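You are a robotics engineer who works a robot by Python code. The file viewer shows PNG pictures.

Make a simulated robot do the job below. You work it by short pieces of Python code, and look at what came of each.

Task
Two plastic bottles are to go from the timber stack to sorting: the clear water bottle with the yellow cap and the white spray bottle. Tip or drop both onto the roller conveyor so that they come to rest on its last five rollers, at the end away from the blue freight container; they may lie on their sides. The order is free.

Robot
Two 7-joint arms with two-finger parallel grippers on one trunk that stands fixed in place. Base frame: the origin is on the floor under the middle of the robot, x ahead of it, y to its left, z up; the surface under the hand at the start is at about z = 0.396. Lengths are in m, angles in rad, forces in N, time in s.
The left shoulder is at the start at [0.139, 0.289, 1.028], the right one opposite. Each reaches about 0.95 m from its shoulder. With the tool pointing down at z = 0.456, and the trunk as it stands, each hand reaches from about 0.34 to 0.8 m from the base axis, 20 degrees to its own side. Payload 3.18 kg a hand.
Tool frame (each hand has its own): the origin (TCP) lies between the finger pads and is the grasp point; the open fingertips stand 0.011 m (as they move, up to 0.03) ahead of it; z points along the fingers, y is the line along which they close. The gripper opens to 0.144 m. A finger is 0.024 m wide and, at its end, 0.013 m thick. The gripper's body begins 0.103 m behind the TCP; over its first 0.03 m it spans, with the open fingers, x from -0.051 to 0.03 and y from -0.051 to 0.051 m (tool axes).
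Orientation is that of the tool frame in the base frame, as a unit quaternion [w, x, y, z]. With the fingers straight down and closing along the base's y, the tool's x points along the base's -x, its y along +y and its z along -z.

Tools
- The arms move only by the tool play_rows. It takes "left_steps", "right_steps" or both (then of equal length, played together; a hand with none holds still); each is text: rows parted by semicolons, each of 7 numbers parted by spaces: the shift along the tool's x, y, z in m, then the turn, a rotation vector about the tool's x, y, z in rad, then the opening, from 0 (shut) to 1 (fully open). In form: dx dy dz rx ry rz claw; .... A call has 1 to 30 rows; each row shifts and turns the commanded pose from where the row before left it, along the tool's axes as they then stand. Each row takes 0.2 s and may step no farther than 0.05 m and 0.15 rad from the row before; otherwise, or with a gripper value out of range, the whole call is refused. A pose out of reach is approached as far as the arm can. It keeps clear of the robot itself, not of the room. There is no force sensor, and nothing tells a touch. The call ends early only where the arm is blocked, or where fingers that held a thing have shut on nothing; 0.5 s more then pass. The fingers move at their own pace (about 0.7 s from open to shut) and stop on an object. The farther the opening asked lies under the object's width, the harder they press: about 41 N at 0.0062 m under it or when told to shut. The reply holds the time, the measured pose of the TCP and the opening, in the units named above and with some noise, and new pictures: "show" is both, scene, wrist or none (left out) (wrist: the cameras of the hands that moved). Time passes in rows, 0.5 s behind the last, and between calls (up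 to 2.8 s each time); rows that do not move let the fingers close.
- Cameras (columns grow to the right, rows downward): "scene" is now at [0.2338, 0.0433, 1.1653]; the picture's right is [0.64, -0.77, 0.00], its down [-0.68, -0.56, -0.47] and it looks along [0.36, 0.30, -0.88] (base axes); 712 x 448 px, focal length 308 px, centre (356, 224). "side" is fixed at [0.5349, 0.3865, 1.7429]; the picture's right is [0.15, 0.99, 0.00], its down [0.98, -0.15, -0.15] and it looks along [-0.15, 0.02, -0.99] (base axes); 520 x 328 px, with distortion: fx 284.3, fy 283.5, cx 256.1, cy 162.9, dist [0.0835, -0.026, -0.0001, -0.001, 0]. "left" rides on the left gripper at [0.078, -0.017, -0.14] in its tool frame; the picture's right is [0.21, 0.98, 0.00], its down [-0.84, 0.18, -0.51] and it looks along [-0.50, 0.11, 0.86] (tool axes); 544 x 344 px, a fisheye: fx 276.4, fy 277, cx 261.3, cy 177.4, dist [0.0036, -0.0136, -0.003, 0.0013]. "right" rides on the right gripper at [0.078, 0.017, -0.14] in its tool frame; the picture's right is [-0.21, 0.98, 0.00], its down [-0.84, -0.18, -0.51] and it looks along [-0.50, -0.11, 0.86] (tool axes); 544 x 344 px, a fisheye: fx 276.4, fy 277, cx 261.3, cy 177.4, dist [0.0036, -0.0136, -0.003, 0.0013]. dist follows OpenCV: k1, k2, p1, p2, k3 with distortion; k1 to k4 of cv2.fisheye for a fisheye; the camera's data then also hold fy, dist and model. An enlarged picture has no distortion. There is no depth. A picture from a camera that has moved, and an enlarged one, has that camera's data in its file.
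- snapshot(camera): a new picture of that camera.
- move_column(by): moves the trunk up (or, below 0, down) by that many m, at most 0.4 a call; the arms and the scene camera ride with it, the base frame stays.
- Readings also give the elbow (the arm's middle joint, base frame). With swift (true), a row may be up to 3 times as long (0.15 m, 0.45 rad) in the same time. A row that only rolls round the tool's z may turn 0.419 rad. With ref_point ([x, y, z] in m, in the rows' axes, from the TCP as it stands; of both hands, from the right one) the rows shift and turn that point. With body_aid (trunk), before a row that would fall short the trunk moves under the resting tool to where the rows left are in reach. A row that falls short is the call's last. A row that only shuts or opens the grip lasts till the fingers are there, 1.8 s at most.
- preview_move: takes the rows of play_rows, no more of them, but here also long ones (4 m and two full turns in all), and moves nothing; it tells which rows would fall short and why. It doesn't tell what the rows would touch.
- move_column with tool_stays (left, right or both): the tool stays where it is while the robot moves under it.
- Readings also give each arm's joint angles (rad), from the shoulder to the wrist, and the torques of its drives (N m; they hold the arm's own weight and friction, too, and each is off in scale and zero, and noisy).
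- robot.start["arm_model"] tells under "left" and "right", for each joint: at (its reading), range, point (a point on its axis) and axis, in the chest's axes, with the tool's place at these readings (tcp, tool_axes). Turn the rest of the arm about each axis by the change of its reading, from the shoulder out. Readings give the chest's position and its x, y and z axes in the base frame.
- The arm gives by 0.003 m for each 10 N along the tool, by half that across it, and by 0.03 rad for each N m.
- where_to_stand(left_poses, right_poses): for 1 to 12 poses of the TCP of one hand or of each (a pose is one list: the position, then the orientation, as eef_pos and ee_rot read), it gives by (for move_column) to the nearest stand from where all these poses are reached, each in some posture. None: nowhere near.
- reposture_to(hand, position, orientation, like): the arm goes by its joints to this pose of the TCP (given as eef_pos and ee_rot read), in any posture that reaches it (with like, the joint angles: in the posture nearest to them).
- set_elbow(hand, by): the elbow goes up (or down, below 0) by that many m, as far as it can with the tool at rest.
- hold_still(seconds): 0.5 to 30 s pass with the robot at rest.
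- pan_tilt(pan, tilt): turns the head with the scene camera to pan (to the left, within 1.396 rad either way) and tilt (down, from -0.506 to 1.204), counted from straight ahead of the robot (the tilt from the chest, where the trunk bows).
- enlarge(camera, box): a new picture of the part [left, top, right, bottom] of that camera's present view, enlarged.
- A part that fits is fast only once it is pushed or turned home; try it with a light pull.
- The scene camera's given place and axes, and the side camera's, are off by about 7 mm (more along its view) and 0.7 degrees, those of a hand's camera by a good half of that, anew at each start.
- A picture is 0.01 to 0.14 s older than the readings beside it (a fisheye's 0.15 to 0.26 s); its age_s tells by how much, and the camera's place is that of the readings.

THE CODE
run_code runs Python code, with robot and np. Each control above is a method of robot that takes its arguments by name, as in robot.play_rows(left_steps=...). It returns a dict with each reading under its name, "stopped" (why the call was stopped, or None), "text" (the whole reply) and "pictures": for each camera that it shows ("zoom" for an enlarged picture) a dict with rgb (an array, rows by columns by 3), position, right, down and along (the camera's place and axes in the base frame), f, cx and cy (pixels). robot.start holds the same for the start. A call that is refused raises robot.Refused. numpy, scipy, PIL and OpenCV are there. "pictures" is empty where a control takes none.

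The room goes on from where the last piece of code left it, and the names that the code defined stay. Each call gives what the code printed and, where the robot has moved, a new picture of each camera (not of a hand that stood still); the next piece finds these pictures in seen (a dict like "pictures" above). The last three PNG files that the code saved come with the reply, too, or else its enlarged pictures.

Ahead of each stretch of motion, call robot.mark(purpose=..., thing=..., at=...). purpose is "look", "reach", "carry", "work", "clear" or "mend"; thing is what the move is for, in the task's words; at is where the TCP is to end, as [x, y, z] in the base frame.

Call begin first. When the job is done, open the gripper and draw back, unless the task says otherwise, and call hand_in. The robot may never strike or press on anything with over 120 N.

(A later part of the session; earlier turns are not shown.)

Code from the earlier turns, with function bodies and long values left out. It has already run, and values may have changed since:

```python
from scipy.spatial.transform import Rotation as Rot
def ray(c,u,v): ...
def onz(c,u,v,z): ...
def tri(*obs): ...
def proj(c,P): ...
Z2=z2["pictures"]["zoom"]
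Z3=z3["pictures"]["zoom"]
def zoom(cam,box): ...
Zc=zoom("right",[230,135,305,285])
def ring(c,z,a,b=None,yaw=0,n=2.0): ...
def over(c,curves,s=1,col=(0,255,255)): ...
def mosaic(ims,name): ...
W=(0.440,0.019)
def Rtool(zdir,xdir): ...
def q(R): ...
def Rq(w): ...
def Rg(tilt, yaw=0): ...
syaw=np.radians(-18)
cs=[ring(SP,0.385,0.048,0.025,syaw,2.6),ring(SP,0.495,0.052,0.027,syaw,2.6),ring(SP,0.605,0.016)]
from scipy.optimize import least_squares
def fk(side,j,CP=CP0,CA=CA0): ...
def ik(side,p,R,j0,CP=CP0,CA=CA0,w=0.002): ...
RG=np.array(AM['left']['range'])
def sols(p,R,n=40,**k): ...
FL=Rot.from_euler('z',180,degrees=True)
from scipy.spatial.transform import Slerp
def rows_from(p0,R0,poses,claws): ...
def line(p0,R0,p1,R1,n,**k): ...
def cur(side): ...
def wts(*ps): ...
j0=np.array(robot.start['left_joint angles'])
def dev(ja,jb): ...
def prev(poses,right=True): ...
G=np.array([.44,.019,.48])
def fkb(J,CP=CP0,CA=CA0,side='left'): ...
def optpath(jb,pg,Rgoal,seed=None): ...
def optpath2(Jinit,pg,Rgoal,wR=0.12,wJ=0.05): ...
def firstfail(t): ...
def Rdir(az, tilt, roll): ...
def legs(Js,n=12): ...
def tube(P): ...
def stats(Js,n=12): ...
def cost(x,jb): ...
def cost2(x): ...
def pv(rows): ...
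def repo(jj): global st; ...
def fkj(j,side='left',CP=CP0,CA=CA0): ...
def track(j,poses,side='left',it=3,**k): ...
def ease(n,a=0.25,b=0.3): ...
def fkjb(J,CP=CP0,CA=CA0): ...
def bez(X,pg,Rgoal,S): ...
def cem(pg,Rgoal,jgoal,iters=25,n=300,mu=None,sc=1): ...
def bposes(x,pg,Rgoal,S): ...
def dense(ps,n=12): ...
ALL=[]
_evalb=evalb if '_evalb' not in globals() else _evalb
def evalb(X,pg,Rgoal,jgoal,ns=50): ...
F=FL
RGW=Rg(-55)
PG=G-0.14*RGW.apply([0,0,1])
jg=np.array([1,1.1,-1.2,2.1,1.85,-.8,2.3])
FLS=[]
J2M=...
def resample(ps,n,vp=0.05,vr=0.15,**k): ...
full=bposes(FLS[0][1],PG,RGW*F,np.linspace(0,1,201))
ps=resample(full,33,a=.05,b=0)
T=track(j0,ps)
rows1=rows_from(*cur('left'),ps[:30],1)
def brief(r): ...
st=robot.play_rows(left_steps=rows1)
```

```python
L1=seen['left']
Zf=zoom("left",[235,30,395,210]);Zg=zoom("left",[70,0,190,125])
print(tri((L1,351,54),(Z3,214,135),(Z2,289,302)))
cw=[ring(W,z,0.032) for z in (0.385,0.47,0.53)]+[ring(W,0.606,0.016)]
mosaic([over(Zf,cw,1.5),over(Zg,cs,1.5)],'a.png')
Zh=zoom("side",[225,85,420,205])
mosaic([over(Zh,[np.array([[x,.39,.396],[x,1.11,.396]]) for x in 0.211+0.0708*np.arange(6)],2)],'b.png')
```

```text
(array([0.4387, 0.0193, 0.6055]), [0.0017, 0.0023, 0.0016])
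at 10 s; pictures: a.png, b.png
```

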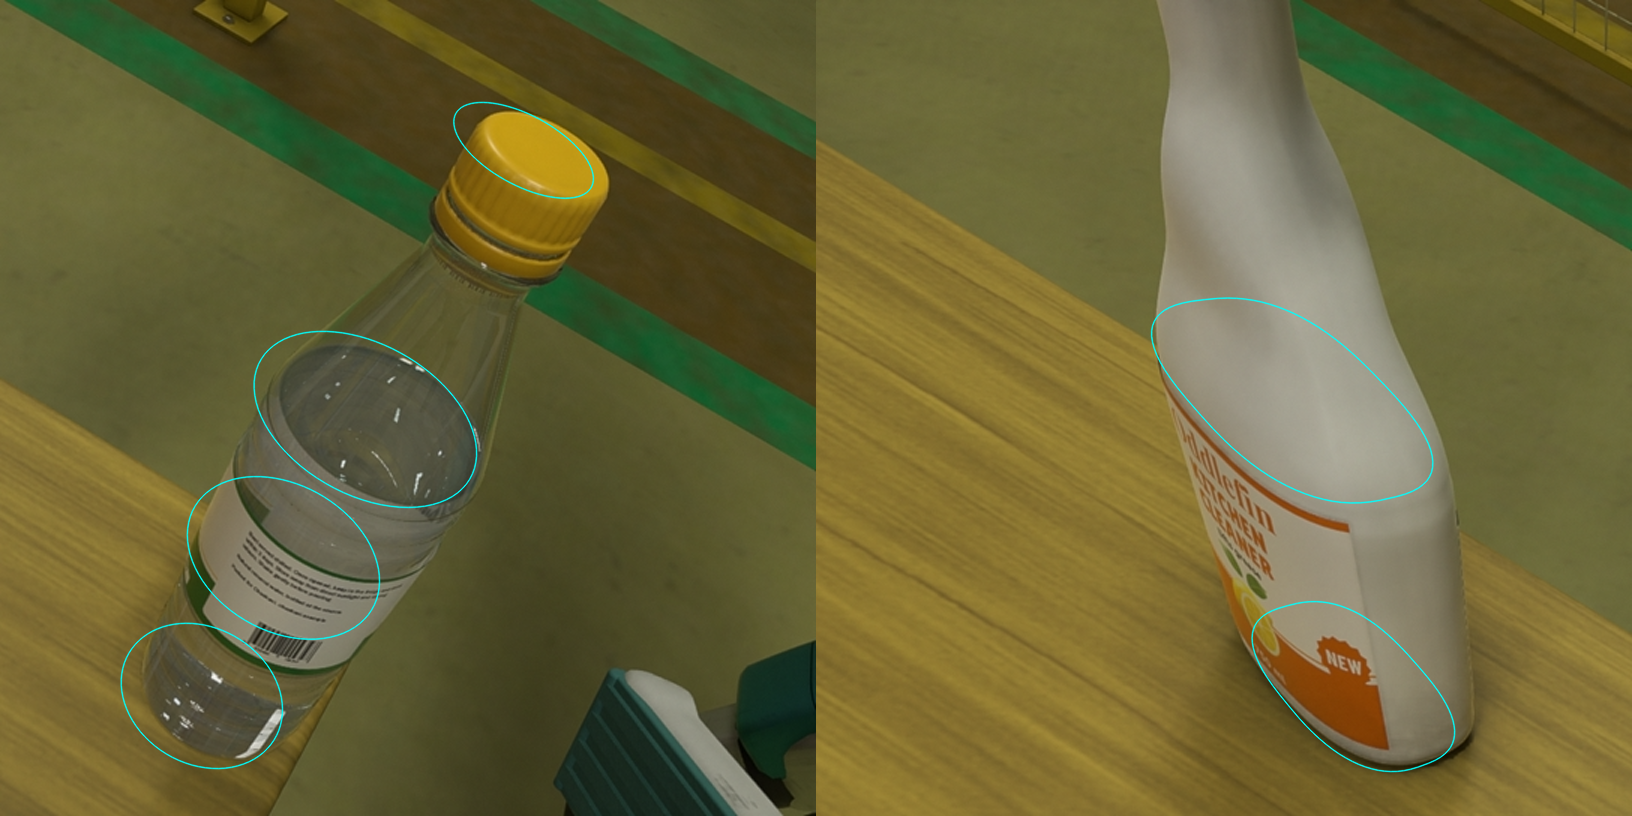

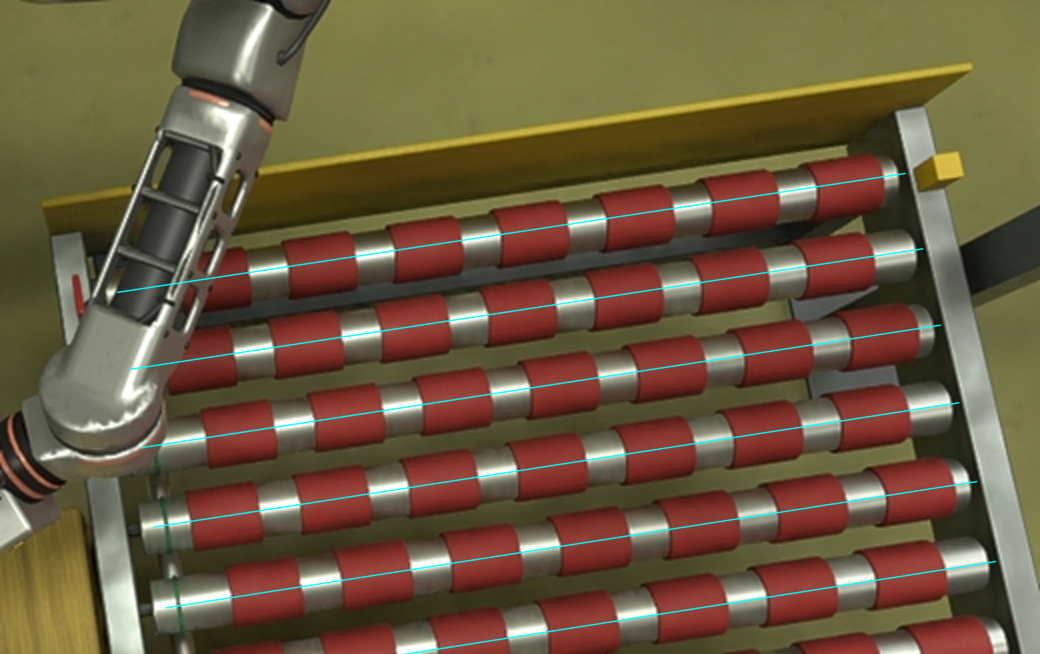

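```python
def curve(ctrl,R0,R1,rs=(0,1),n=150):
    from math import comb
    C=np.array(ctrl,float);k=len(C)-1;rv=(R1*R0.inv()).as_rotvec();o=[]
    for s in np.linspace(0,1,n+1):
        p=sum(comb(k,i)*s**i*(1-s)**(k-i)*C[i] for i in range(k+1));u=np.clip((s-rs[0])/(rs[1]-rs[0]),0,1)
        o.append((p,Rot.from_rotvec((3*u*u-2*u**3)*rv)*R0))
    return o
RW=Rg(-55)*FL;zt=RW.apply([0,0,1])
GW=np.array([.4375,.019,.468])-0.008*zt
p,R=cur('left')
ps=resample(curve([p,GW-0.10*zt,GW],R,RW,(0,.6)),10,a=.15,b=.5)
rows=rows_from(p,R,ps+[ps[-1]],list(np.linspace(1,.8,10))+[.37])
t=pv(rows);print(t,GW)
if t.startswith('every'):
    robot.mark(purpose="reach",thing="clear water bottle with the yellow cap",at=GW.tolist())
    st=robot.play_rows(left_steps=rows);brief(st)
```

```text
units 4.7 max step 0.689
every row is in reach [0.4375 0.0256 0.4726]
t: 13.2
left_eef_pos: [0.4347, 0.0247, 0.4722]
left_ee_rot: [-0.33, -0.625, 0.628, -0.327]
left_opening: 0.0585
left_joint angles: [0.482, 0.452, -0.696, 1.688, 1.588, -1.1, 2.164]
left_joint torques: [8.44, 3.08, 3.15, 10.18, 0.95, -0.01, -0.13]
left_elbow: [0.1736, 0.4272, 0.6934]
 stopped: None chest [0.1204, -0.0002, 1.0363]
at 13 s; pictures: scene, left, side
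```

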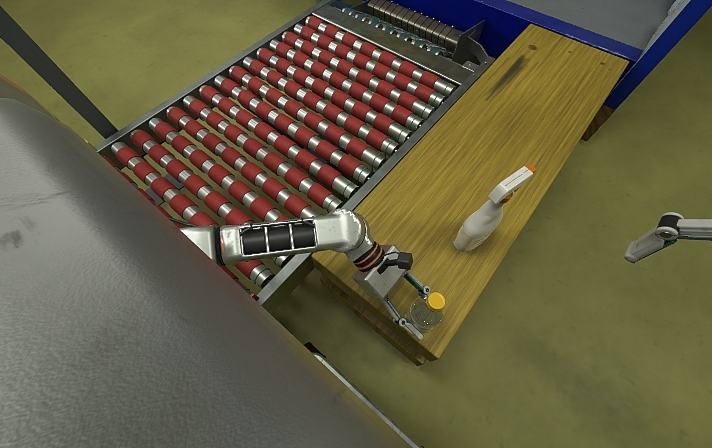

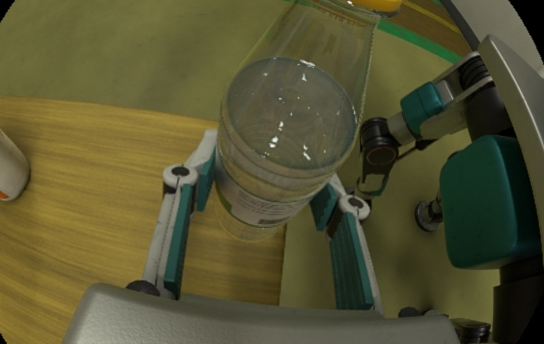

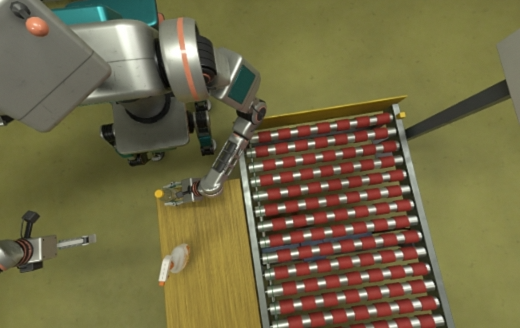

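```python
RP=Rg(35)*FL
p,R=cur('left');HW=np.array([.317,.915,.475])
ps=resample(curve([p,p+[0,0,.14],[.47,.45,.58],[.317,.91,.60],HW],R,RP,(.2,.95)),28,a=.18,b=.25)
rows=rows_from(p,R,ps,.33)
T=track(st['left_joint angles'],ps)
for i in range(0,28,3): print(np.round(ps[i][0],3),np.round(T[i],2))
t=pv(rows);print(t)
if t.startswith('every'):
    robot.mark(purpose="carry",thing="clear water bottle with the yellow cap",at=[.317,.915,.43])
    st=robot.play_rows(left_steps=rows);brief(st)
```

```text
units 19.5 max step 0.886
[0.435 0.025 0.477] [ 0.48  0.46 -0.7   1.7   1.58 -1.1   2.18  0.  ]
[0.436 0.062 0.528] [ 0.48  0.59 -0.65  1.87  1.65 -1.15  2.29  0.  ]
[0.435 0.184 0.564] [ 0.4   0.88 -0.49  1.96  1.93 -1.19  2.19  0.  ]
[0.427 0.316 0.577] [ 0.27  1.18 -0.33  1.99  2.04 -1.2   2.12  0.  ]
[0.413 0.448 0.58 ] [-0.1   1.6  -0.15  1.96  2.1  -0.92  1.93  0.  ]
[0.393 0.58  0.576] [-0.11  1.96 -0.45  1.9   2.08 -0.56  1.76  0.  ]
[0.369 0.71  0.565] [-0.34  2.12 -0.53  1.78  1.65 -0.28  2.07  0.  ]
[0.34  0.834 0.541] [-0.43  1.91 -0.44  1.56  1.07 -0.49  2.54  0.  ]
[0.32  0.905 0.501] [-1.02  1.74  0.19  1.28  0.96 -0.54  2.48  0.  ]
[0.317 0.915 0.475] [-1.15  1.88  0.18  1.17  0.91 -0.38  2.66  0.1 ]
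every row is in reach
t: 19.4
left_eef_pos: [0.3157, 0.9156, 0.478]
left_ee_rot: [0.213, -0.674, 0.675, 0.214]
left_opening: 0.0585
left_joint angles: [0.017, 1.337, -0.379, 1.168, 0.946, -0.794, 2.059]
left_joint torques: [6.01, 24.86, 7.79, -1.74, -0.72, -0.78, -0.05]
left_elbow: [0.1244, 0.6377, 0.9303]
 stopped: None chest [0.1203, 0.0002, 1.0365]
at 19 s; pictures: scene, left, side
```

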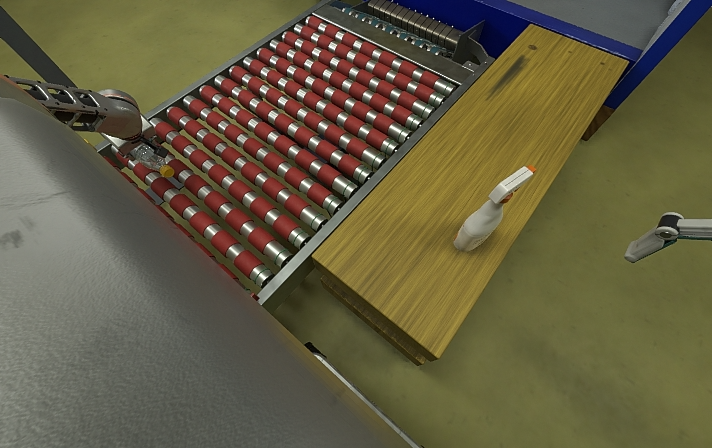

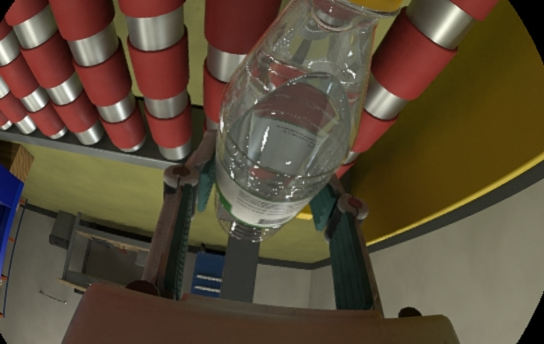

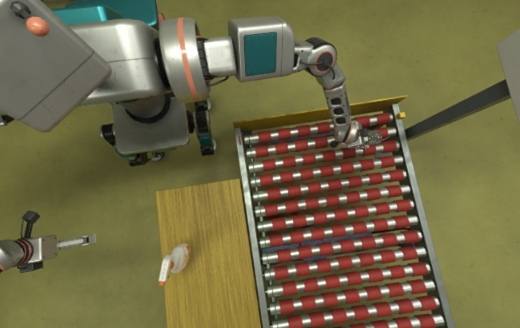

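```python
L2=seen['left']
def sil(c,x,z,r,y0=.80,y1=1.12):
    o=np.array(c['position']);d=np.array([x-o[0],z-o[2]]);D=np.linalg.norm(d);u=d/D;nn=np.array([-u[1],u[0]]);a=np.arcsin(r/D);out=[]
    for s in (1,-1):
        t=np.array([x,z])+r*(s*nn*np.cos(a)-u*np.sin(a));Y=np.linspace(y0,y1,30)
        out.append(np.stack([t[0]+0*Y,Y,t[1]+0*Y],1))
    return out
cv=[]
for x in 0.211+0.0708*np.arange(8): cv+=sil(L2,x,.37,.026)
mosaic([over(L2,cv,2.5)],'a.png')
```

```text
at 19 s; pictures: a.png
```

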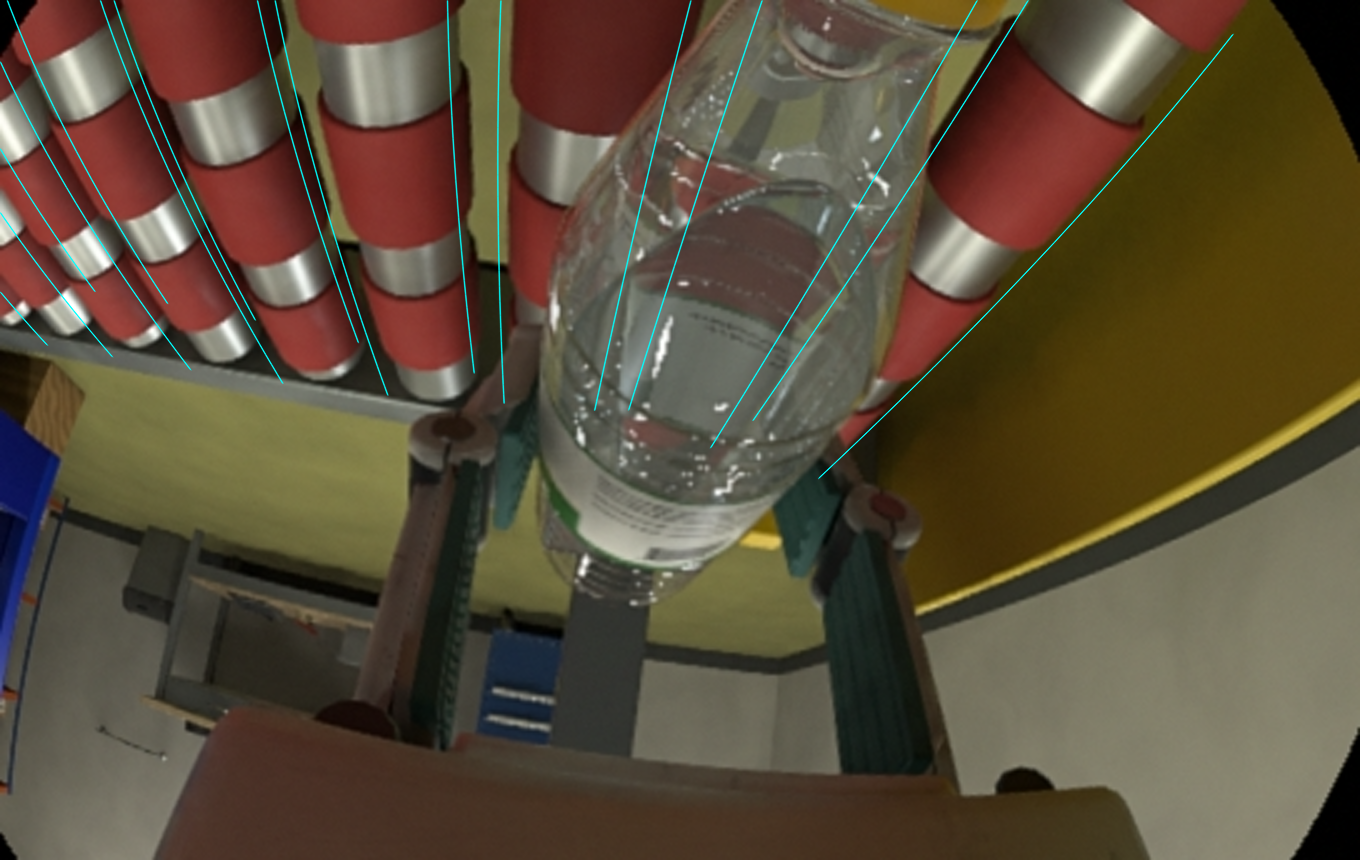

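```python
obs={3:[(465,85),(471,200),(478,300),(320,110),(340,210),(368,300)],2:[(512,60),(510,200)],0:[(1142,130),(1040,240),(995,300),(928,170),(1003,50)],4:[(300,110),(322,220),(185,160),(233,250)]}
for pitch in (.070,.0708):
    def f(v):
        o=[]
        for k,uv in obs.items():
            for u,w in uv:
                c,d=ray(L2,u/2.5,w/2.5);d2=d[[0,2]]/np.linalg.norm(d[[0,2]]);e=np.array([v[0]+k*pitch,v[1]])-c[[0,2]]
                o.append(abs(e[0]*d2[1]-e[1]*d2[0])-v[2])
        return o
    s=least_squares(f,[.211,.37,.026]);print(pitch,s.x,'top',s.x[1]+s.x[2],'valley',s.x[0]+1.5*pitch,np.abs(s.fun).max())
```

```text
0.07 [0.209 0.366 0.025] top 0.39101242387293517 valley 0.31397686001486536 0.002921372169510855
0.0708 [0.2076 0.3639 0.0253] top 0.38922856585876225 valley 0.3137708812710143 0.002954759278328084
at 19 s; pictures: none, as the robot has not moved
```

```python
p,R=cur('left');PW=np.array([.315,.915,.428])
ps=line(p,R,PW,RP,5,a=.2,b=.6)
rows=rows_from(p,R,ps+[ps[-1]],[.33]*5+[.66])
t=pv(rows);print(t)
if t.startswith('every'):
    robot.mark(purpose="carry",thing="clear water bottle with the yellow cap",at=PW.tolist())
    st=robot.play_rows(left_steps=rows);brief(st)
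```

```text
every row is in reach
t: 21.0
left_eef_pos: [0.3157, 0.9143, 0.4292]
left_ee_rot: [0.212, -0.674, 0.674, 0.214]
left_opening: 0.0948
left_joint angles: [0.199, 1.155, -0.408, 0.976, 0.857, -0.775, 1.913]
left_joint torques: [4.69, 24.43, 6.32, 0.88, -0.17, -0.62, -0.08]
left_elbow: [0.1304, 0.6163, 0.8671]
 stopped: None chest [0.1202, -0.0002, 1.0365]
at 21 s; pictures: scene, left, side
```

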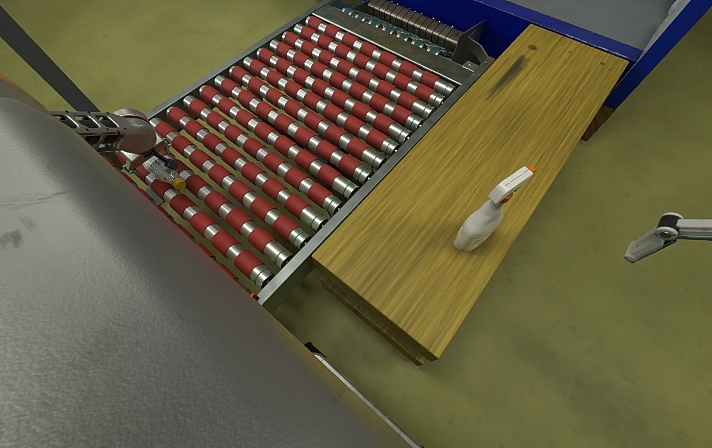

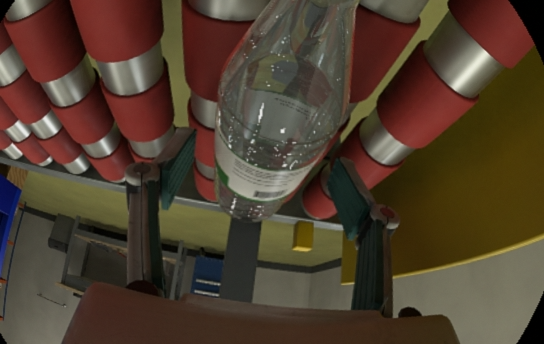

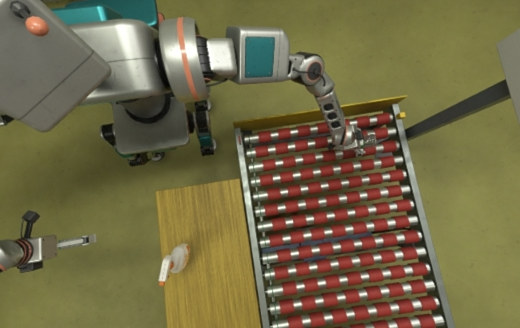

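```python
p,R=cur('left');H1=np.array([.70,.175,.665]);R1=Rg(-52,-14)*FL
ps=resample(curve([p,p+[0,-.03,.16],[.58,.55,.68],H1],R,R1,(.12,1)),24,a=.15,b=.2)
T=track(st['left_joint angles'],ps)
for i in range(2,24,3): print(np.round(ps[i][0],3),np.round(T[i],2))
rows=rows_from(p,R,ps,list(np.interp(np.arange(24),[2,10],[.66,1])))
t=pv(rows);print(t)
if t.startswith('every') and T[:,7].max()<.01:
    robot.mark(purpose="reach",thing="white spray bottle",at=[.708,.033,.465])
    st=robot.play_rows(left_steps=rows);brief(st)
```

```text
units 18.2 max step 0.918
[0.325 0.893 0.481] [-0.02  1.35 -0.34  1.26  0.92 -0.86  2.16  0.  ]
[0.384 0.8   0.56 ] [-0.21  1.82 -0.39  1.59  1.37 -0.73  2.21  0.  ]
[0.453 0.691 0.607] [-0.19  1.89 -0.19  1.6   2.06 -0.92  1.76  0.  ]
[0.521 0.575 0.637] [-0.53  1.96  0.27  1.48  2.58 -1.16  1.57  0.  ]
[0.584 0.455 0.656] [-0.86  2.11  0.64  1.33  2.86 -1.33  1.52  0.12]
[0.642 0.33  0.665] [-1.15  2.25  1.16  1.17  2.86 -1.47  1.67  0.18]
[0.686 0.216 0.666] [-1.15  2.45  1.32  1.08  2.86 -1.42  1.74  0.27]
[0.7   0.175 0.665] [-1.15  2.53  1.34  1.04  2.86 -1.39  1.76  0.28]
left hand would fall short: row 17, 18, 19, 20, 22 (row 17: joint 1, 5 at its end (1 is at the shoulder); short by 0.03 m and 0.052 rad; another posture of the arm reaches the last pose; wit
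at 21 s; pictures: scene, side
```

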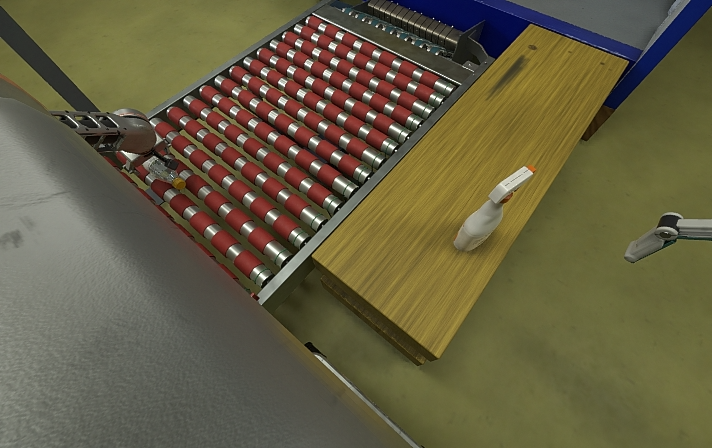

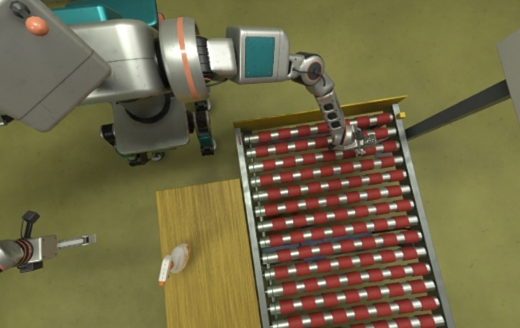

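```python
p,R=cur('left');jc=np.array(st['left_joint angles'])
opts=[]
for H1 in ([.70,.15,.645],[.66,.15,.645]):
 for c2 in ([.58,.55,.55],[.7,.55,.52],[.45,.5,.52]):
  for r0 in (.15,.3,.45):
    ps=curve([p,p+[0,-.04,.13],c2,H1],R,R1,(r0,1),n=50);T=track(jc,ps)
    opts.append((H1,c2,r0));print(len(opts)-1,H1,c2,r0,'max j2 %.2f j5 %.2f j7 %.2f err %.3f'%(T[:,1].max(),T[:,4].max(),T[:,6].max(),T[:,7].max()),np.round(T[-1,:7],2))
```

```text
0 [0.7, 0.15, 0.645] [0.58, 0.55, 0.55] 0.15 max j2 1.50 j5 2.30 j7 2.29 err 0.000 [ 1.29  0.36 -0.61  0.94  2.21 -1.95  2.21]
1 [0.7, 0.15, 0.645] [0.58, 0.55, 0.55] 0.3 max j2 1.43 j5 2.25 j7 2.46 err 0.000 [ 1.28  0.34 -0.55  0.94  2.18 -1.99  2.23]
2 [0.7, 0.15, 0.645] [0.58, 0.55, 0.55] 0.45 max j2 1.43 j5 2.17 j7 2.61 err 0.000 [ 1.25  0.28 -0.42  0.94  2.11 -2.08  2.28]
3 [0.7, 0.15, 0.645] [0.7, 0.55, 0.52] 0.15 max j2 1.38 j5 2.23 j7 2.23 err 0.000 [ 1.28  0.34 -0.55  0.94  2.18 -1.99  2.23]
4 [0.7, 0.15, 0.645] [0.7, 0.55, 0.52] 0.3 max j2 1.36 j5 2.17 j7 2.36 err 0.000 [ 1.26  0.31 -0.48  0.94  2.14 -2.04  2.26]
5 [0.7, 0.15, 0.645] [0.7, 0.55, 0.52] 0.45 max j2 1.36 j5 2.10 j7 2.51 err 0.000 [ 1.24  0.25 -0.35  0.94  2.08 -2.13  2.3 ]
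6 [0.7, 0.15, 0.645] [0.45, 0.5, 0.52] 0.15 max j2 1.67 j5 2.28 j7 2.39 err 0.000 [ 1.3   0.36 -0.63  0.94  2.22 -1.94  2.21]
7 [0.7, 0.15, 0.645] [0.45, 0.5, 0.52] 0.3 max j2 1.50 j5 2.25 j7 2.60 err 0.000 [ 1.29  0.35 -0.59  0.94  2.2  -1.96  2.22]
8 [0.7, 0.15, 0.645] [0.45, 0.5, 0.52] 0.45 max j2 1.49 j5 2.18 j7 2.73 err 0.000 [ 1.26  0.3  -0.46  0.94  2.13 -2.05  2.26]
9 [0.66, 0.15, 0.645] [0.58, 0.55, 0.55] 0.15 max j2 1.51 j5 2.31 j7 2.29 err 0.000 [ 1.18  0.45 -0.61  1.19  2.22 -1.9   2.29]
10 [0.66, 0.15, 0.645] [0.58, 0.55, 0.55] 0.3 max j2 1.43 j5 2.27 j7 2.46 err 0.000 [ 1.16  0.42 -0.56  1.19  2.2  -1.94  2.32]
11 [0.66, 0.15, 0.645] [0.58, 0.55, 0.55] 0.45 max j2 1.43 j5 2.20 j7 2.62 err 0.000 [ 1.13  0.37 -0.44  1.19  2.15 -2.05  2.37]
12 [0.66, 0.15, 0.645] [0.7, 0.55, 0.52] 0.15 max j2 1.38 j5 2.27 j7 2.31 err 0.000 [ 1.16  0.43 -0.57  1.19  2.2  -1.93  2.31]
13 [0.66, 0.15, 0.645] [0.7, 0.55, 0.52] 0.3 max j2 1.36 j5 2.22 j7 2.36 err 0.000 [ 1.14  0.4  -0.5   1.19  2.17 -1.99  2.34]
14 [0.66, 0.15, 0.645] [0.7, 0.55, 0.52] 0.45 max j2 1.36 j5 2.16 j7 2.52 err 0.000 [ 1.11  0.33 -0.38  1.19  2.13 -2.1   2.4 ]
15 [0.66, 0.15, 0.645] [0.45, 0.5, 0.52] 0.15 max j2 1.69 j5 2.28 j7 2.40 err 0.001 [ 1.18  0.45 -0.63  1.19  2.23 -1.88  2.29]
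16 [0.66, 0.15, 0.645] [0.45, 0.5, 0.52] 0.3 max j2 1.51 j5 2.25 j7 2.61 err 0.000 [ 1.17  0.44 -0.59  1.19  2.21 -1.91  2.3 ]
17 [0.66, 0.15, 0.645] [0.45, 0.5, 0.52] 0.45 max j2 1.50 j5 2.20 j7 2.74 err 0.000 [ 1.14  0.39 -0.48  1.19  2.17 -2.01  2.35]
at 21 s; pictures: none, as the robot has not moved
```

```python
H1=np.array([.705,.15,.645])
ps=resample(curve([p,p+[0,-.04,.15],[.60,.55,.55],H1],R,R1,(.27,1)),24,a=.15,b=.2)
for i in range(0,6): print(np.round(ps[i][0],3))
rows=rows_from(p,R,ps,list(np.interp(np.arange(24),[1,9],[.66,1])))
t=pv(rows);print(t)
if t.startswith('every'):
    robot.mark(purpose="reach",thing="white spray bottle",at=[.708,.033,.465])
    st=robot.play_rows(left_steps=rows);brief(st)
```

```text
units 18.2 max step 0.92
[0.316 0.912 0.435]
[0.318 0.905 0.453]
[0.328 0.887 0.477]
[0.348 0.855 0.502]
[0.371 0.82  0.519]
[0.396 0.783 0.532]
every row is in reach
t: 26.4
left_eef_pos: [0.7048, 0.1513, 0.645]
left_ee_rot: [-0.343, -0.553, 0.71, -0.269]
left_opening: 0.1438
left_joint angles: [1.3, 0.333, -0.567, 0.911, 2.18, -1.983, 2.218]
left_joint torques: [24.61, 3.11, 5.78, 8.62, 1.23, 0.27, -0.08]
left_elbow: [0.4192, 0.3896, 0.8173]
 stopped: None chest [0.1208, -0.0002, 1.0356]
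at 26 s; pictures: scene, left, side
```

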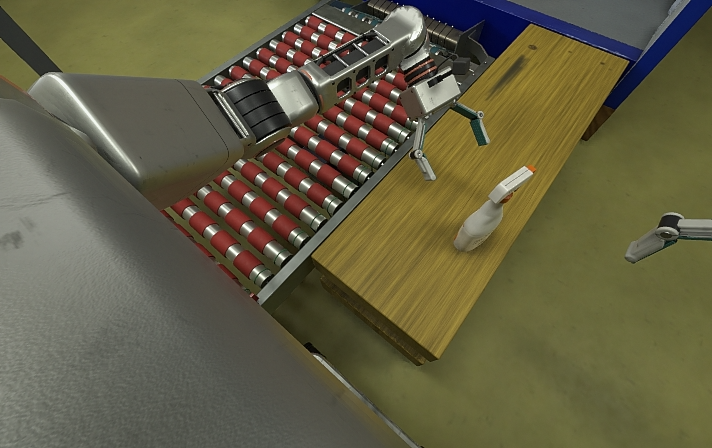

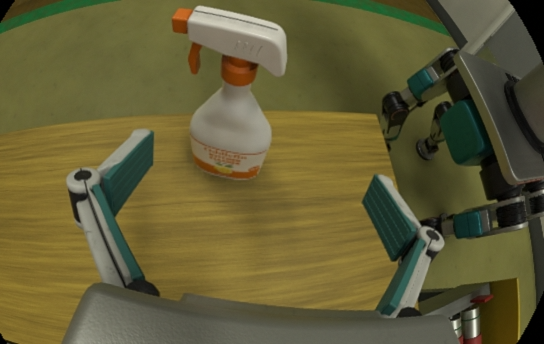

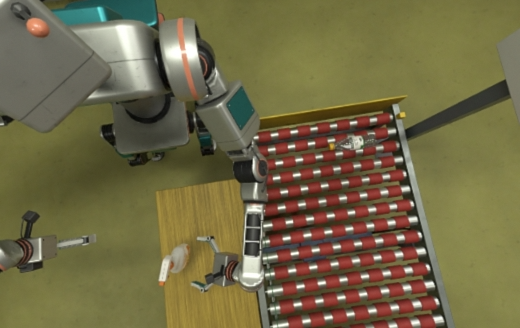

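```python
L3=seen['left'];Zi=zoom("left",[150,0,320,190])
robot.mark(purpose="reach",thing="white spray bottle",at=[.708,.033,.465])
st=robot.move_column(by=-0.1);print(st['text'])
Zj=zoom("left",[140,0,340,190])
mosaic([over(Zi,cs,1.5),over(Zj,cs,1.5)],'a.png')
```

```text
t: 28.4
left_eef_pos: [0.7056, 0.1518, 0.5458]
left_ee_rot: [-0.344, -0.553, 0.709, -0.27]
left_opening: 0.1438
left_joint angles: [1.621, 0.576, -0.826, 1.283, 2.311, -1.707, 2.238]
left_joint torques: [22.03, 4.14, 9.07, 6.63, 1.34, 0.16, -0.18]
left_elbow: [0.4397, 0.467, 0.7168]
right_eef_pos: [0.5615, -0.2001, 0.7202]
right_ee_rot: [-0.001, 0.003, 1.0, 0.001]
right_opening: 0.1435
right_joint angles: [2.534, 0.794, -1.564, 2.192, -2.07, 1.951, -2.372]
right_joint torques: [19.25, -0.3, 7.84, -0.73, 0.2, 0.4, -0.23]
right_elbow: [0.4736, -0.5228, 0.9571]
trunk travel left (down, up): [-0.016, 0.354]
chest position: [0.1847, 0.0001, 0.9353]
chest axes: [[0.6751, -0.0001, -0.7377], [0.0, 1.0, -0.0001], [0.7377, 0.0, 0.6751]]
head pan, tilt: [0.689, 1.082]
at 28 s; pictures: scene, right, left, side, a.png
```

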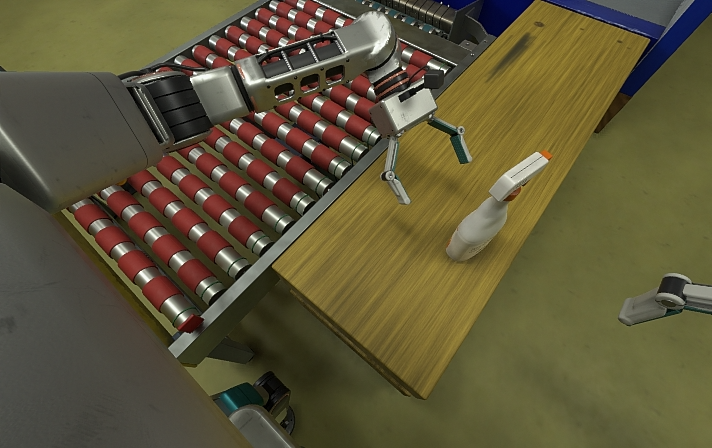

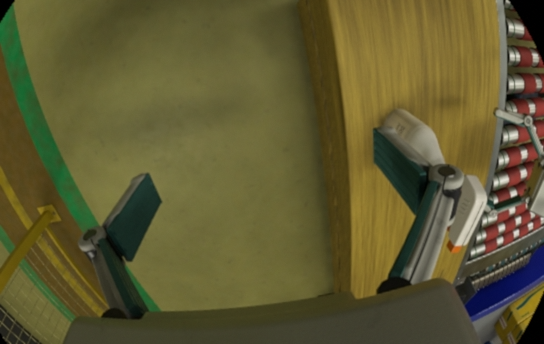

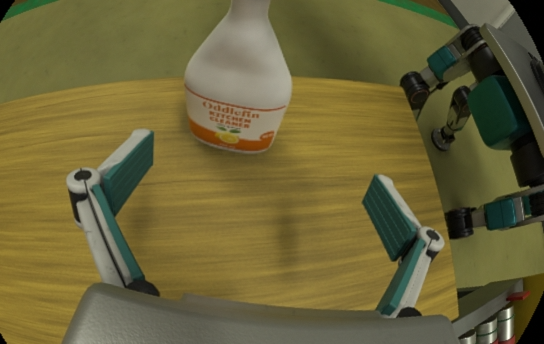

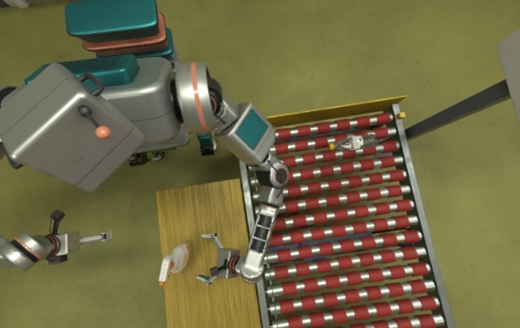

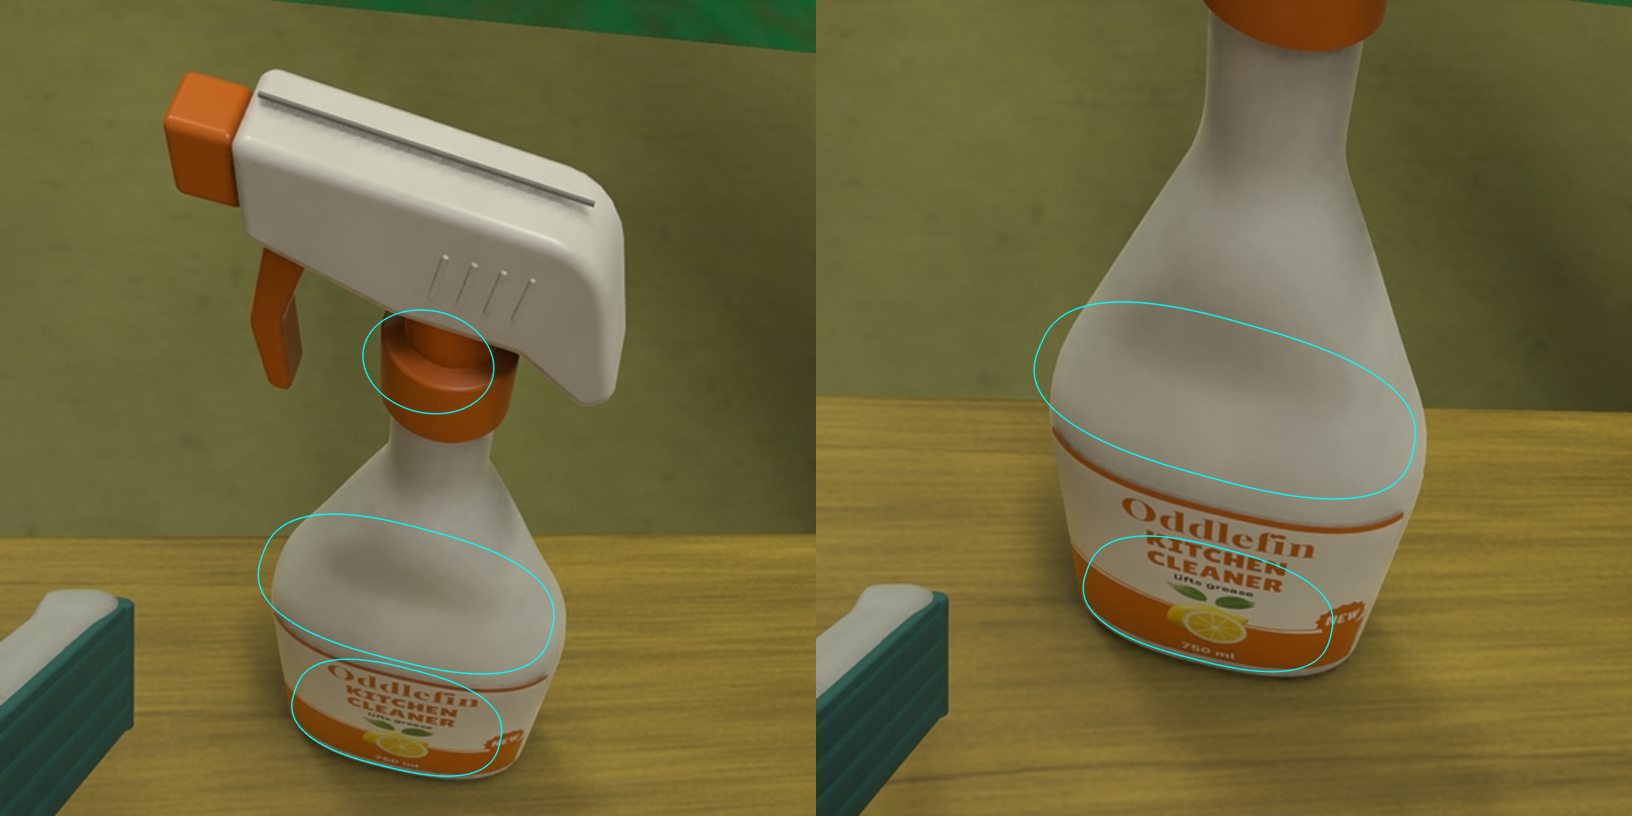

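```python
a=tri((Zi,259/1.5,95/1.5),(Zc,266,468));b=tri((Zi,594/1.5,204/1.5),(Zc,277,353));print(a,b,np.degrees(np.arctan2(*(a[0]-b[0])[[1,0]])))
d=onz(Zi,259/1.5,95/1.5,.66)-onz(Zi,594/1.5,204/1.5,.66);print(np.degrees(np.arctan2(d[1],d[0])))
d=onz(Zj,(1054-816)/1.5,430/1.5,.472)-onz(Zj,(1402-816)/1.5,516/1.5,.472);print('label',np.degrees(np.arctan2(d[1],d[0])))
Zk=zoom("scene",[425,140,565,275]);Zl=zoom("right",[350,90,500,260])
SP=(0.706,0.032)
cs=[ring(SP,0.385,0.048,0.025,syaw,2.6),ring(SP,0.458,0.053,0.027,syaw,2.6),ring(SP,0.602,0.016)]
mosaic([over(Zk,cs),over(Zl,cs),over(Zj,cs)],'a.png')
CP1=np.array(st['chest position']);CA1=np.array(st['chest axes']).T
RS=Rg(-52,-17)*FL;zs=RS.apply([0,0,1]);GS=np.array([.706,.032,.458]);RQ=Rg(38)*FL;HS=np.array([.386,.64,.47])
p,R=cur('left')
app=curve([p,GS-0.10*zs,GS-0.05*zs,GS],R,RS,(0,.5))
car=curve([GS,GS+[0,0,.14],[.56,.40,.56],[.386,.635,.58],HS],RS,RQ,(.18,.9))
T=track(st['left_joint angles'],app[::10]+car[::3],CP=CP1,CA=CA1)
for t_ in T[15::7]: print(np.round(t_,2),np.round(fk('left',t_,CP1,CA1)[2][3],2))
print(pv(rows_from(p,R,app[30::30]+car[10::10]+[(HS-[0,0,.05],RQ)],1)))
```

```text
(array([0.7459, 0.023 , 0.6664]), [0.0044, 0.0044]) (array([0.6838, 0.0412, 0.6629]), [0.0041, 0.0041]) -16.316142307184702
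-19.974850937757108
label -16.27293101021472
[ 1.61  0.26 -0.88  0.98  2.12 -1.59  2.06  0.  ] [0.46 0.36 0.68]
[ 1.61  0.4  -0.88  1.21  2.18 -1.63  2.21  0.  ] [0.46 0.41 0.69]
[ 1.57  0.66 -0.85  1.5   2.27 -1.67  2.32  0.  ] [0.42 0.49 0.71]
[ 1.55  0.99 -0.87  1.83  2.19 -1.71  2.51  0.  ] [0.36 0.58 0.77]
[ 1.52  1.3  -0.92  2.13  1.98 -1.8   2.74  0.  ] [0.29 0.63 0.84]
[ 1.42  1.52 -1.02  2.33  1.64 -1.88  2.98  0.  ] [0.24 0.65 0.89]
[ 1.28  1.61 -1.17  2.35  1.28 -1.88  3.    0.15] [0.22 0.65 0.91]
[ 1.25  1.62 -1.32  2.25  1.05 -1.71  3.    0.14] [0.21 0.65 0.91]
left hand would fall short: row 16 (row 16: joint 7 at its end (1 is at the shoulder); short by 0.016 m and 0.07 rad; another posture of the arm reaches the last pose; with body_aid the robo
at 28 s; pictures: scene, side, a.png
```

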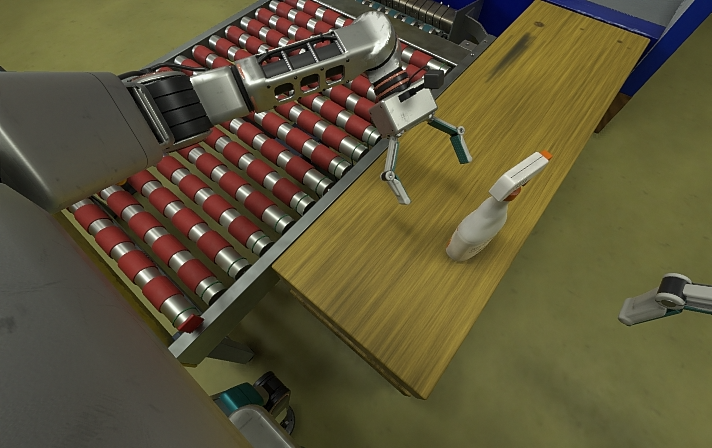

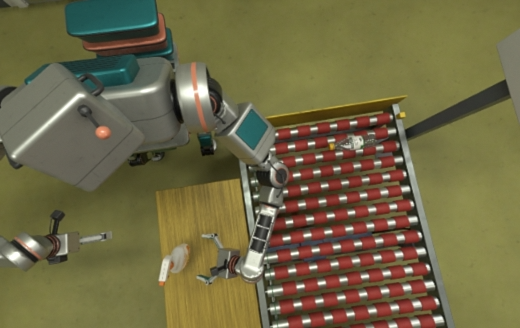

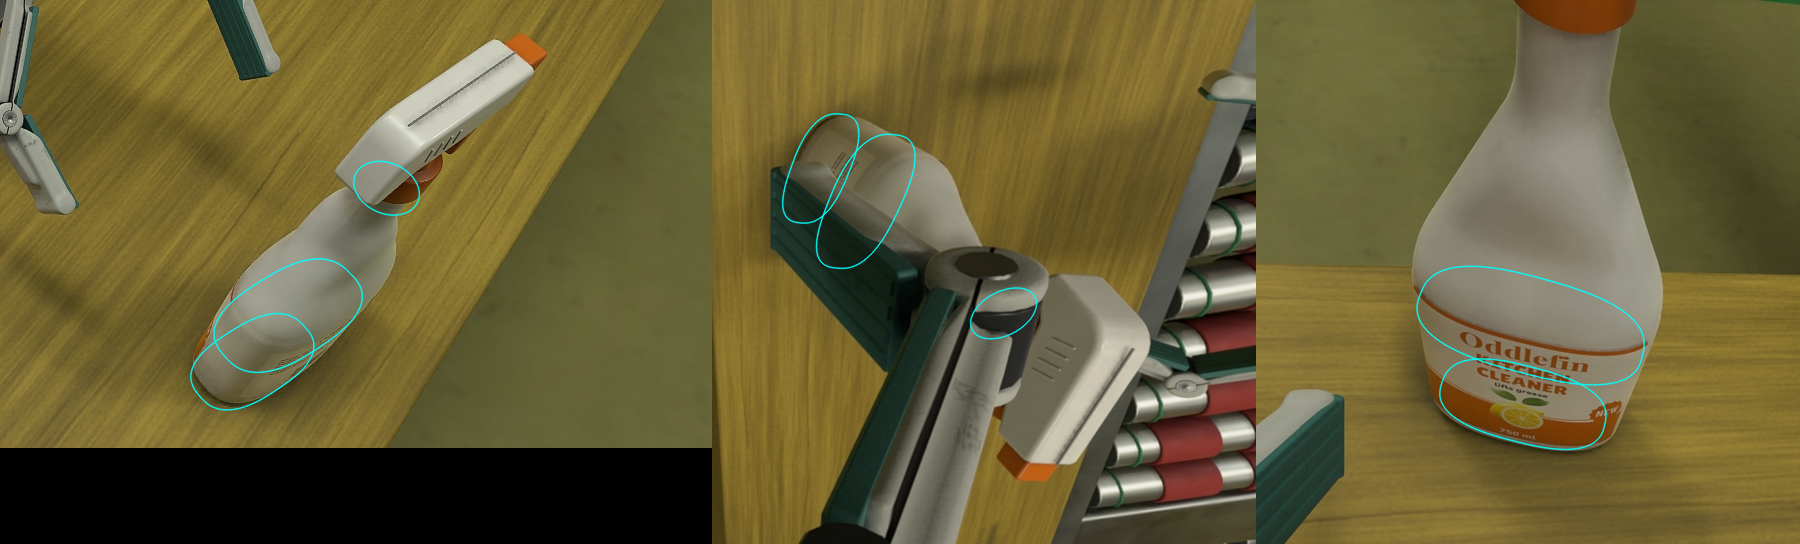

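```python
Zm=zoom("side",[310,115,410,178])
print('cap end',onz(seen['side'],329.5,147,.413),'base',onz(seen['side'],376,140,.413))
jS=T[15,:7]
RGs=RG.copy();RG[6,1]=4
for hs in ([.386,.64,.455],[.386,.68,.455],[.455,.64,.455],[.455,.70,.455],[.455,.78,.455]):
  for rs in ((.15,.75),(.18,1)):
    hs=np.array(hs)
    car=curve([GS,GS+[0,0,.13],[.60,.40,.53],hs+[0,0,.05],hs],RS,RQ,rs,n=50)
    T2=track(jS,car+[(hs-[0,0,.033],RQ)],CP=CP1,CA=CA1);print(hs,rs,'max j7 %.2f j4 %.2f'%(T2[:,6].max(),T2[:,3].max()),np.round(T2[-1,:7],2))
RG=RGs
```

```text
cap end [0.3157 0.7729 0.413 ] base [0.3163 0.9936 0.413 ]
[0.386 0.64  0.455] (0.15, 0.75) max j7 3.43 j4 2.26 [ 1.36  1.49 -1.55  2.09  0.93 -1.63  3.17]
[0.386 0.64  0.455] (0.18, 1) max j7 3.15 j4 2.24 [ 1.01  1.49 -1.17  2.09  0.93 -1.65  3.14]
[0.386 0.68  0.455] (0.15, 0.75) max j7 3.32 j4 2.24 [ 1.33  1.54 -1.51  2.02  0.89 -1.49  3.05]
[0.386 0.68  0.455] (0.18, 1) max j7 3.05 j4 2.17 [ 1.    1.54 -1.17  2.02  0.89 -1.5   3.05]
[0.455 0.64  0.455] (0.15, 0.75) max j7 3.36 j4 2.14 [ 1.45  1.39 -1.47  1.96  1.05 -1.69  3.05]
[0.455 0.64  0.455] (0.18, 1) max j7 3.02 j4 2.10 [ 1.14  1.37 -1.12  1.96  1.04 -1.73  3.01]
[0.455 0.7   0.455] (0.15, 0.75) max j7 3.21 j4 2.11 [ 1.4   1.45 -1.42  1.85  1.   -1.5   2.88]
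[0.455 0.7   0.455] (0.18, 1) max j7 2.85 j4 2.02 [ 1.09  1.44 -1.09  1.85  0.99 -1.53  2.85]
[0.455 0.78  0.455] (0.15, 0.75) max j7 3.04 j4 2.07 [ 1.34  1.49 -1.36  1.66  0.97 -1.26  2.65]
[0.455 0.78  0.455] (0.18, 1) max j7 2.63 j4 1.89 [ 1.06  1.48 -1.06  1.66  0.97 -1.27  2.63]
at 28 s; pictures: 190_zoom.png
```

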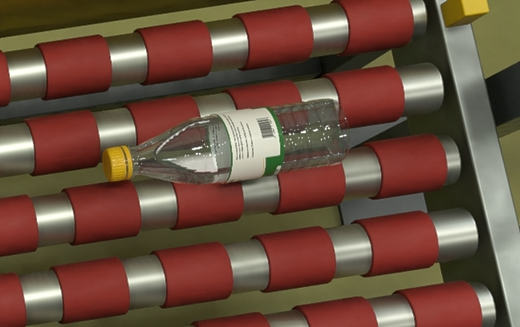

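```python
HS=np.array([.386,.665,.458]);RQ=Rg(38,-10)*FL
car=curve([GS,GS+[0,0,.13],[.60,.42,.53],HS+[0,0,.05],HS],RS,RQ,(.18,1))
T2=track(jS,car[::3]+[(HS-[0,0,.035],RQ)],CP=CP1,CA=CA1);print('max j7 %.2f'%T2[:,6].max(),np.round(T2[-1],2))
p,R=cur('left')
t=pv(rows_from(p,R,app[30::30]+car[10::10]+[(HS-[0,0,.036],RQ)],1));print(t)
if t.startswith('every') and T2[:,6].max()<2.99:
    ps=resample(app,9,a=.2,b=.5)
    rows=rows_from(p,R,ps+[ps[-1]],[1]*9+[.62])
    robot.mark(purpose="reach",thing="white spray bottle",at=GS.tolist())
    st=robot.play_rows(left_steps=rows);brief(st);print(q(RS))
```

```text
max j7 3.00 [ 0.95  1.57 -1.2   2.09  0.72 -1.44  3.    0.  ]
every row is in reach
at 28 s; pictures: scene, side
```

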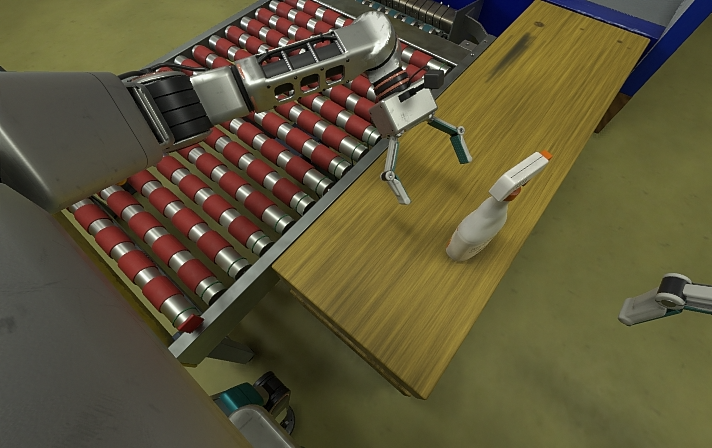

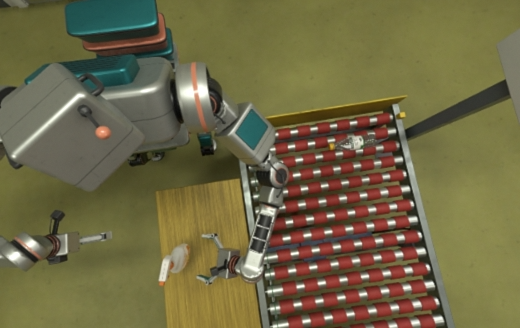

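```python
RGs=RG.copy();RG[6,1]=4
for al in (52,55):
  RS=Rg(-al,-17)*FL;zs=RS.apply([0,0,1]);app=curve([p,GS-0.10*zs,GS-0.05*zs,GS],R,RS,(0,.5))
  jS=track(st['left_joint angles'],app[::10],CP=CP1,CA=CA1)[-1,:7]
  for yaw in (0,-6):
   for less in (0,4):
    for r0 in (.18,.35):
      hs=np.array([.389,.678,.458]);Rq_=Rg(90-al-less,yaw)*FL
      T2=track(jS,curve([GS,GS+[0,0,.13],[.60,.45,.55],hs+[0,0,.06],hs],RS,Rq_,(r0,1),n=50)+[(hs-[0,0,.033],Rq_)],CP=CP1,CA=CA1)
      print(al,yaw,less,r0,'max j7 %.2f j5 %.2f j2 %.2f'%(T2[:,6].max(),T2[:,4].max(),T2[:,1].max()),np.round(T2[-1,:7],2))
RG=RGs
```

```text
52 0 0 0.18 max j7 3.04 j5 2.30 j2 1.69 [ 1.    1.54 -1.17  2.02  0.9  -1.51  3.04]
52 0 0 0.35 max j7 3.05 j5 2.50 j2 1.77 [ 0.83  1.54 -0.99  2.02  0.9  -1.51  3.04]
52 0 4 0.18 max j7 2.97 j5 2.30 j2 1.73 [ 1.    1.58 -1.16  2.02  0.91 -1.39  2.97]
52 0 4 0.35 max j7 2.97 j5 2.51 j2 1.79 [ 0.84  1.58 -1.    2.02  0.91 -1.39  2.97]
52 -6 0 0.18 max j7 3.00 j5 2.30 j2 1.73 [ 0.98  1.57 -1.19  2.05  0.79 -1.44  3.  ]
52 -6 0 0.35 max j7 3.00 j5 2.50 j2 1.80 [ 0.83  1.56 -1.04  2.05  0.79 -1.44  3.  ]
52 -6 4 0.18 max j7 2.92 j5 2.30 j2 1.76 [ 0.99  1.6  -1.19  2.04  0.81 -1.32  2.92]
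52 -6 4 0.35 max j7 2.93 j5 2.51 j2 1.82 [ 0.85  1.61 -1.05  2.04  0.81 -1.32  2.92]
55 0 0 0.18 max j7 2.99 j5 2.35 j2 1.72 [ 0.98  1.57 -1.14  2.02  0.91 -1.42  2.99]
55 0 0 0.35 max j7 2.99 j5 2.56 j2 1.80 [ 0.81  1.57 -0.97  2.02  0.91 -1.42  2.99]
55 0 4 0.18 max j7 2.91 j5 2.35 j2 1.76 [ 0.98  1.61 -1.13  2.01  0.93 -1.3   2.91]
55 0 4 0.35 max j7 2.91 j5 2.56 j2 1.82 [ 0.82  1.61 -0.98  2.01  0.93 -1.29  2.91]
55 -6 0 0.18 max j7 2.94 j5 2.35 j2 1.75 [ 0.96  1.59 -1.16  2.04  0.8  -1.35  2.94]
55 -6 0 0.35 max j7 2.95 j5 2.56 j2 1.82 [ 0.82  1.6  -1.02  2.04  0.8  -1.35  2.94]
55 -6 4 0.18 max j7 2.86 j5 2.35 j2 1.78 [ 0.97  1.63 -1.17  2.03  0.83 -1.23  2.86]
55 -6 4 0.35 max j7 2.87 j5 2.56 j2 1.84 [ 0.83  1.64 -1.03  2.03  0.83 -1.23  2.87]
at 28 s; pictures: none, as the robot has not moved
```

```python
HS=np.array([.387,.672,.46]);RQ=Rg(32,-5)*FL
p,R=cur('left')
RS=Rg(-55,-17)*FL;zs=RS.apply([0,0,1]);GS=np.array([.706,.033,.460]);app=curve([p,GS-0.10*zs,GS-0.05*zs,GS],R,RS,(0,.5))
car=curve([GS,GS+[0,0,.13],[.60,.45,.55],HS+[0,0,.06],HS],RS,RQ,(.18,1))
t=pv(rows_from(p,R,app[30::30]+car[10::10]+[(HS-[0,0,.036],RQ)],1));print(t)
if t.startswith('every'):
    ps=resample(app,9,a=.2,b=.5)
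    rows=rows_from(p,R,ps+[ps[-1]],[1]*9+[.60])
    robot.mark(purpose="reach",thing="white spray bottle",at=GS.tolist())
    st=robot.play_rows(left_steps=rows);brief(st);print(q(RS))
```

```text
every row is in reach
units 3.0 max step 0.51
t: 31.4
left_eef_pos: [0.7064, 0.032, 0.4616]
left_ee_rot: [-0.37, -0.528, 0.712, -0.278]
left_opening: 0.1033
left_joint angles: [1.6, 0.26, -0.862, 0.946, 2.169, -1.599, 2.018]
left_joint torques: [21.68, -0.05, 5.65, 7.71, 0.97, -0.59, -0.05]
left_elbow: [0.4612, 0.357, 0.6783]
 stopped: None chest [0.1844, -0.0, 0.9354]
[0.37117979062946804, 0.527614255669699, -0.7130297436921076, 0.2746585969030302]
at 31 s; pictures: scene, left, side
```

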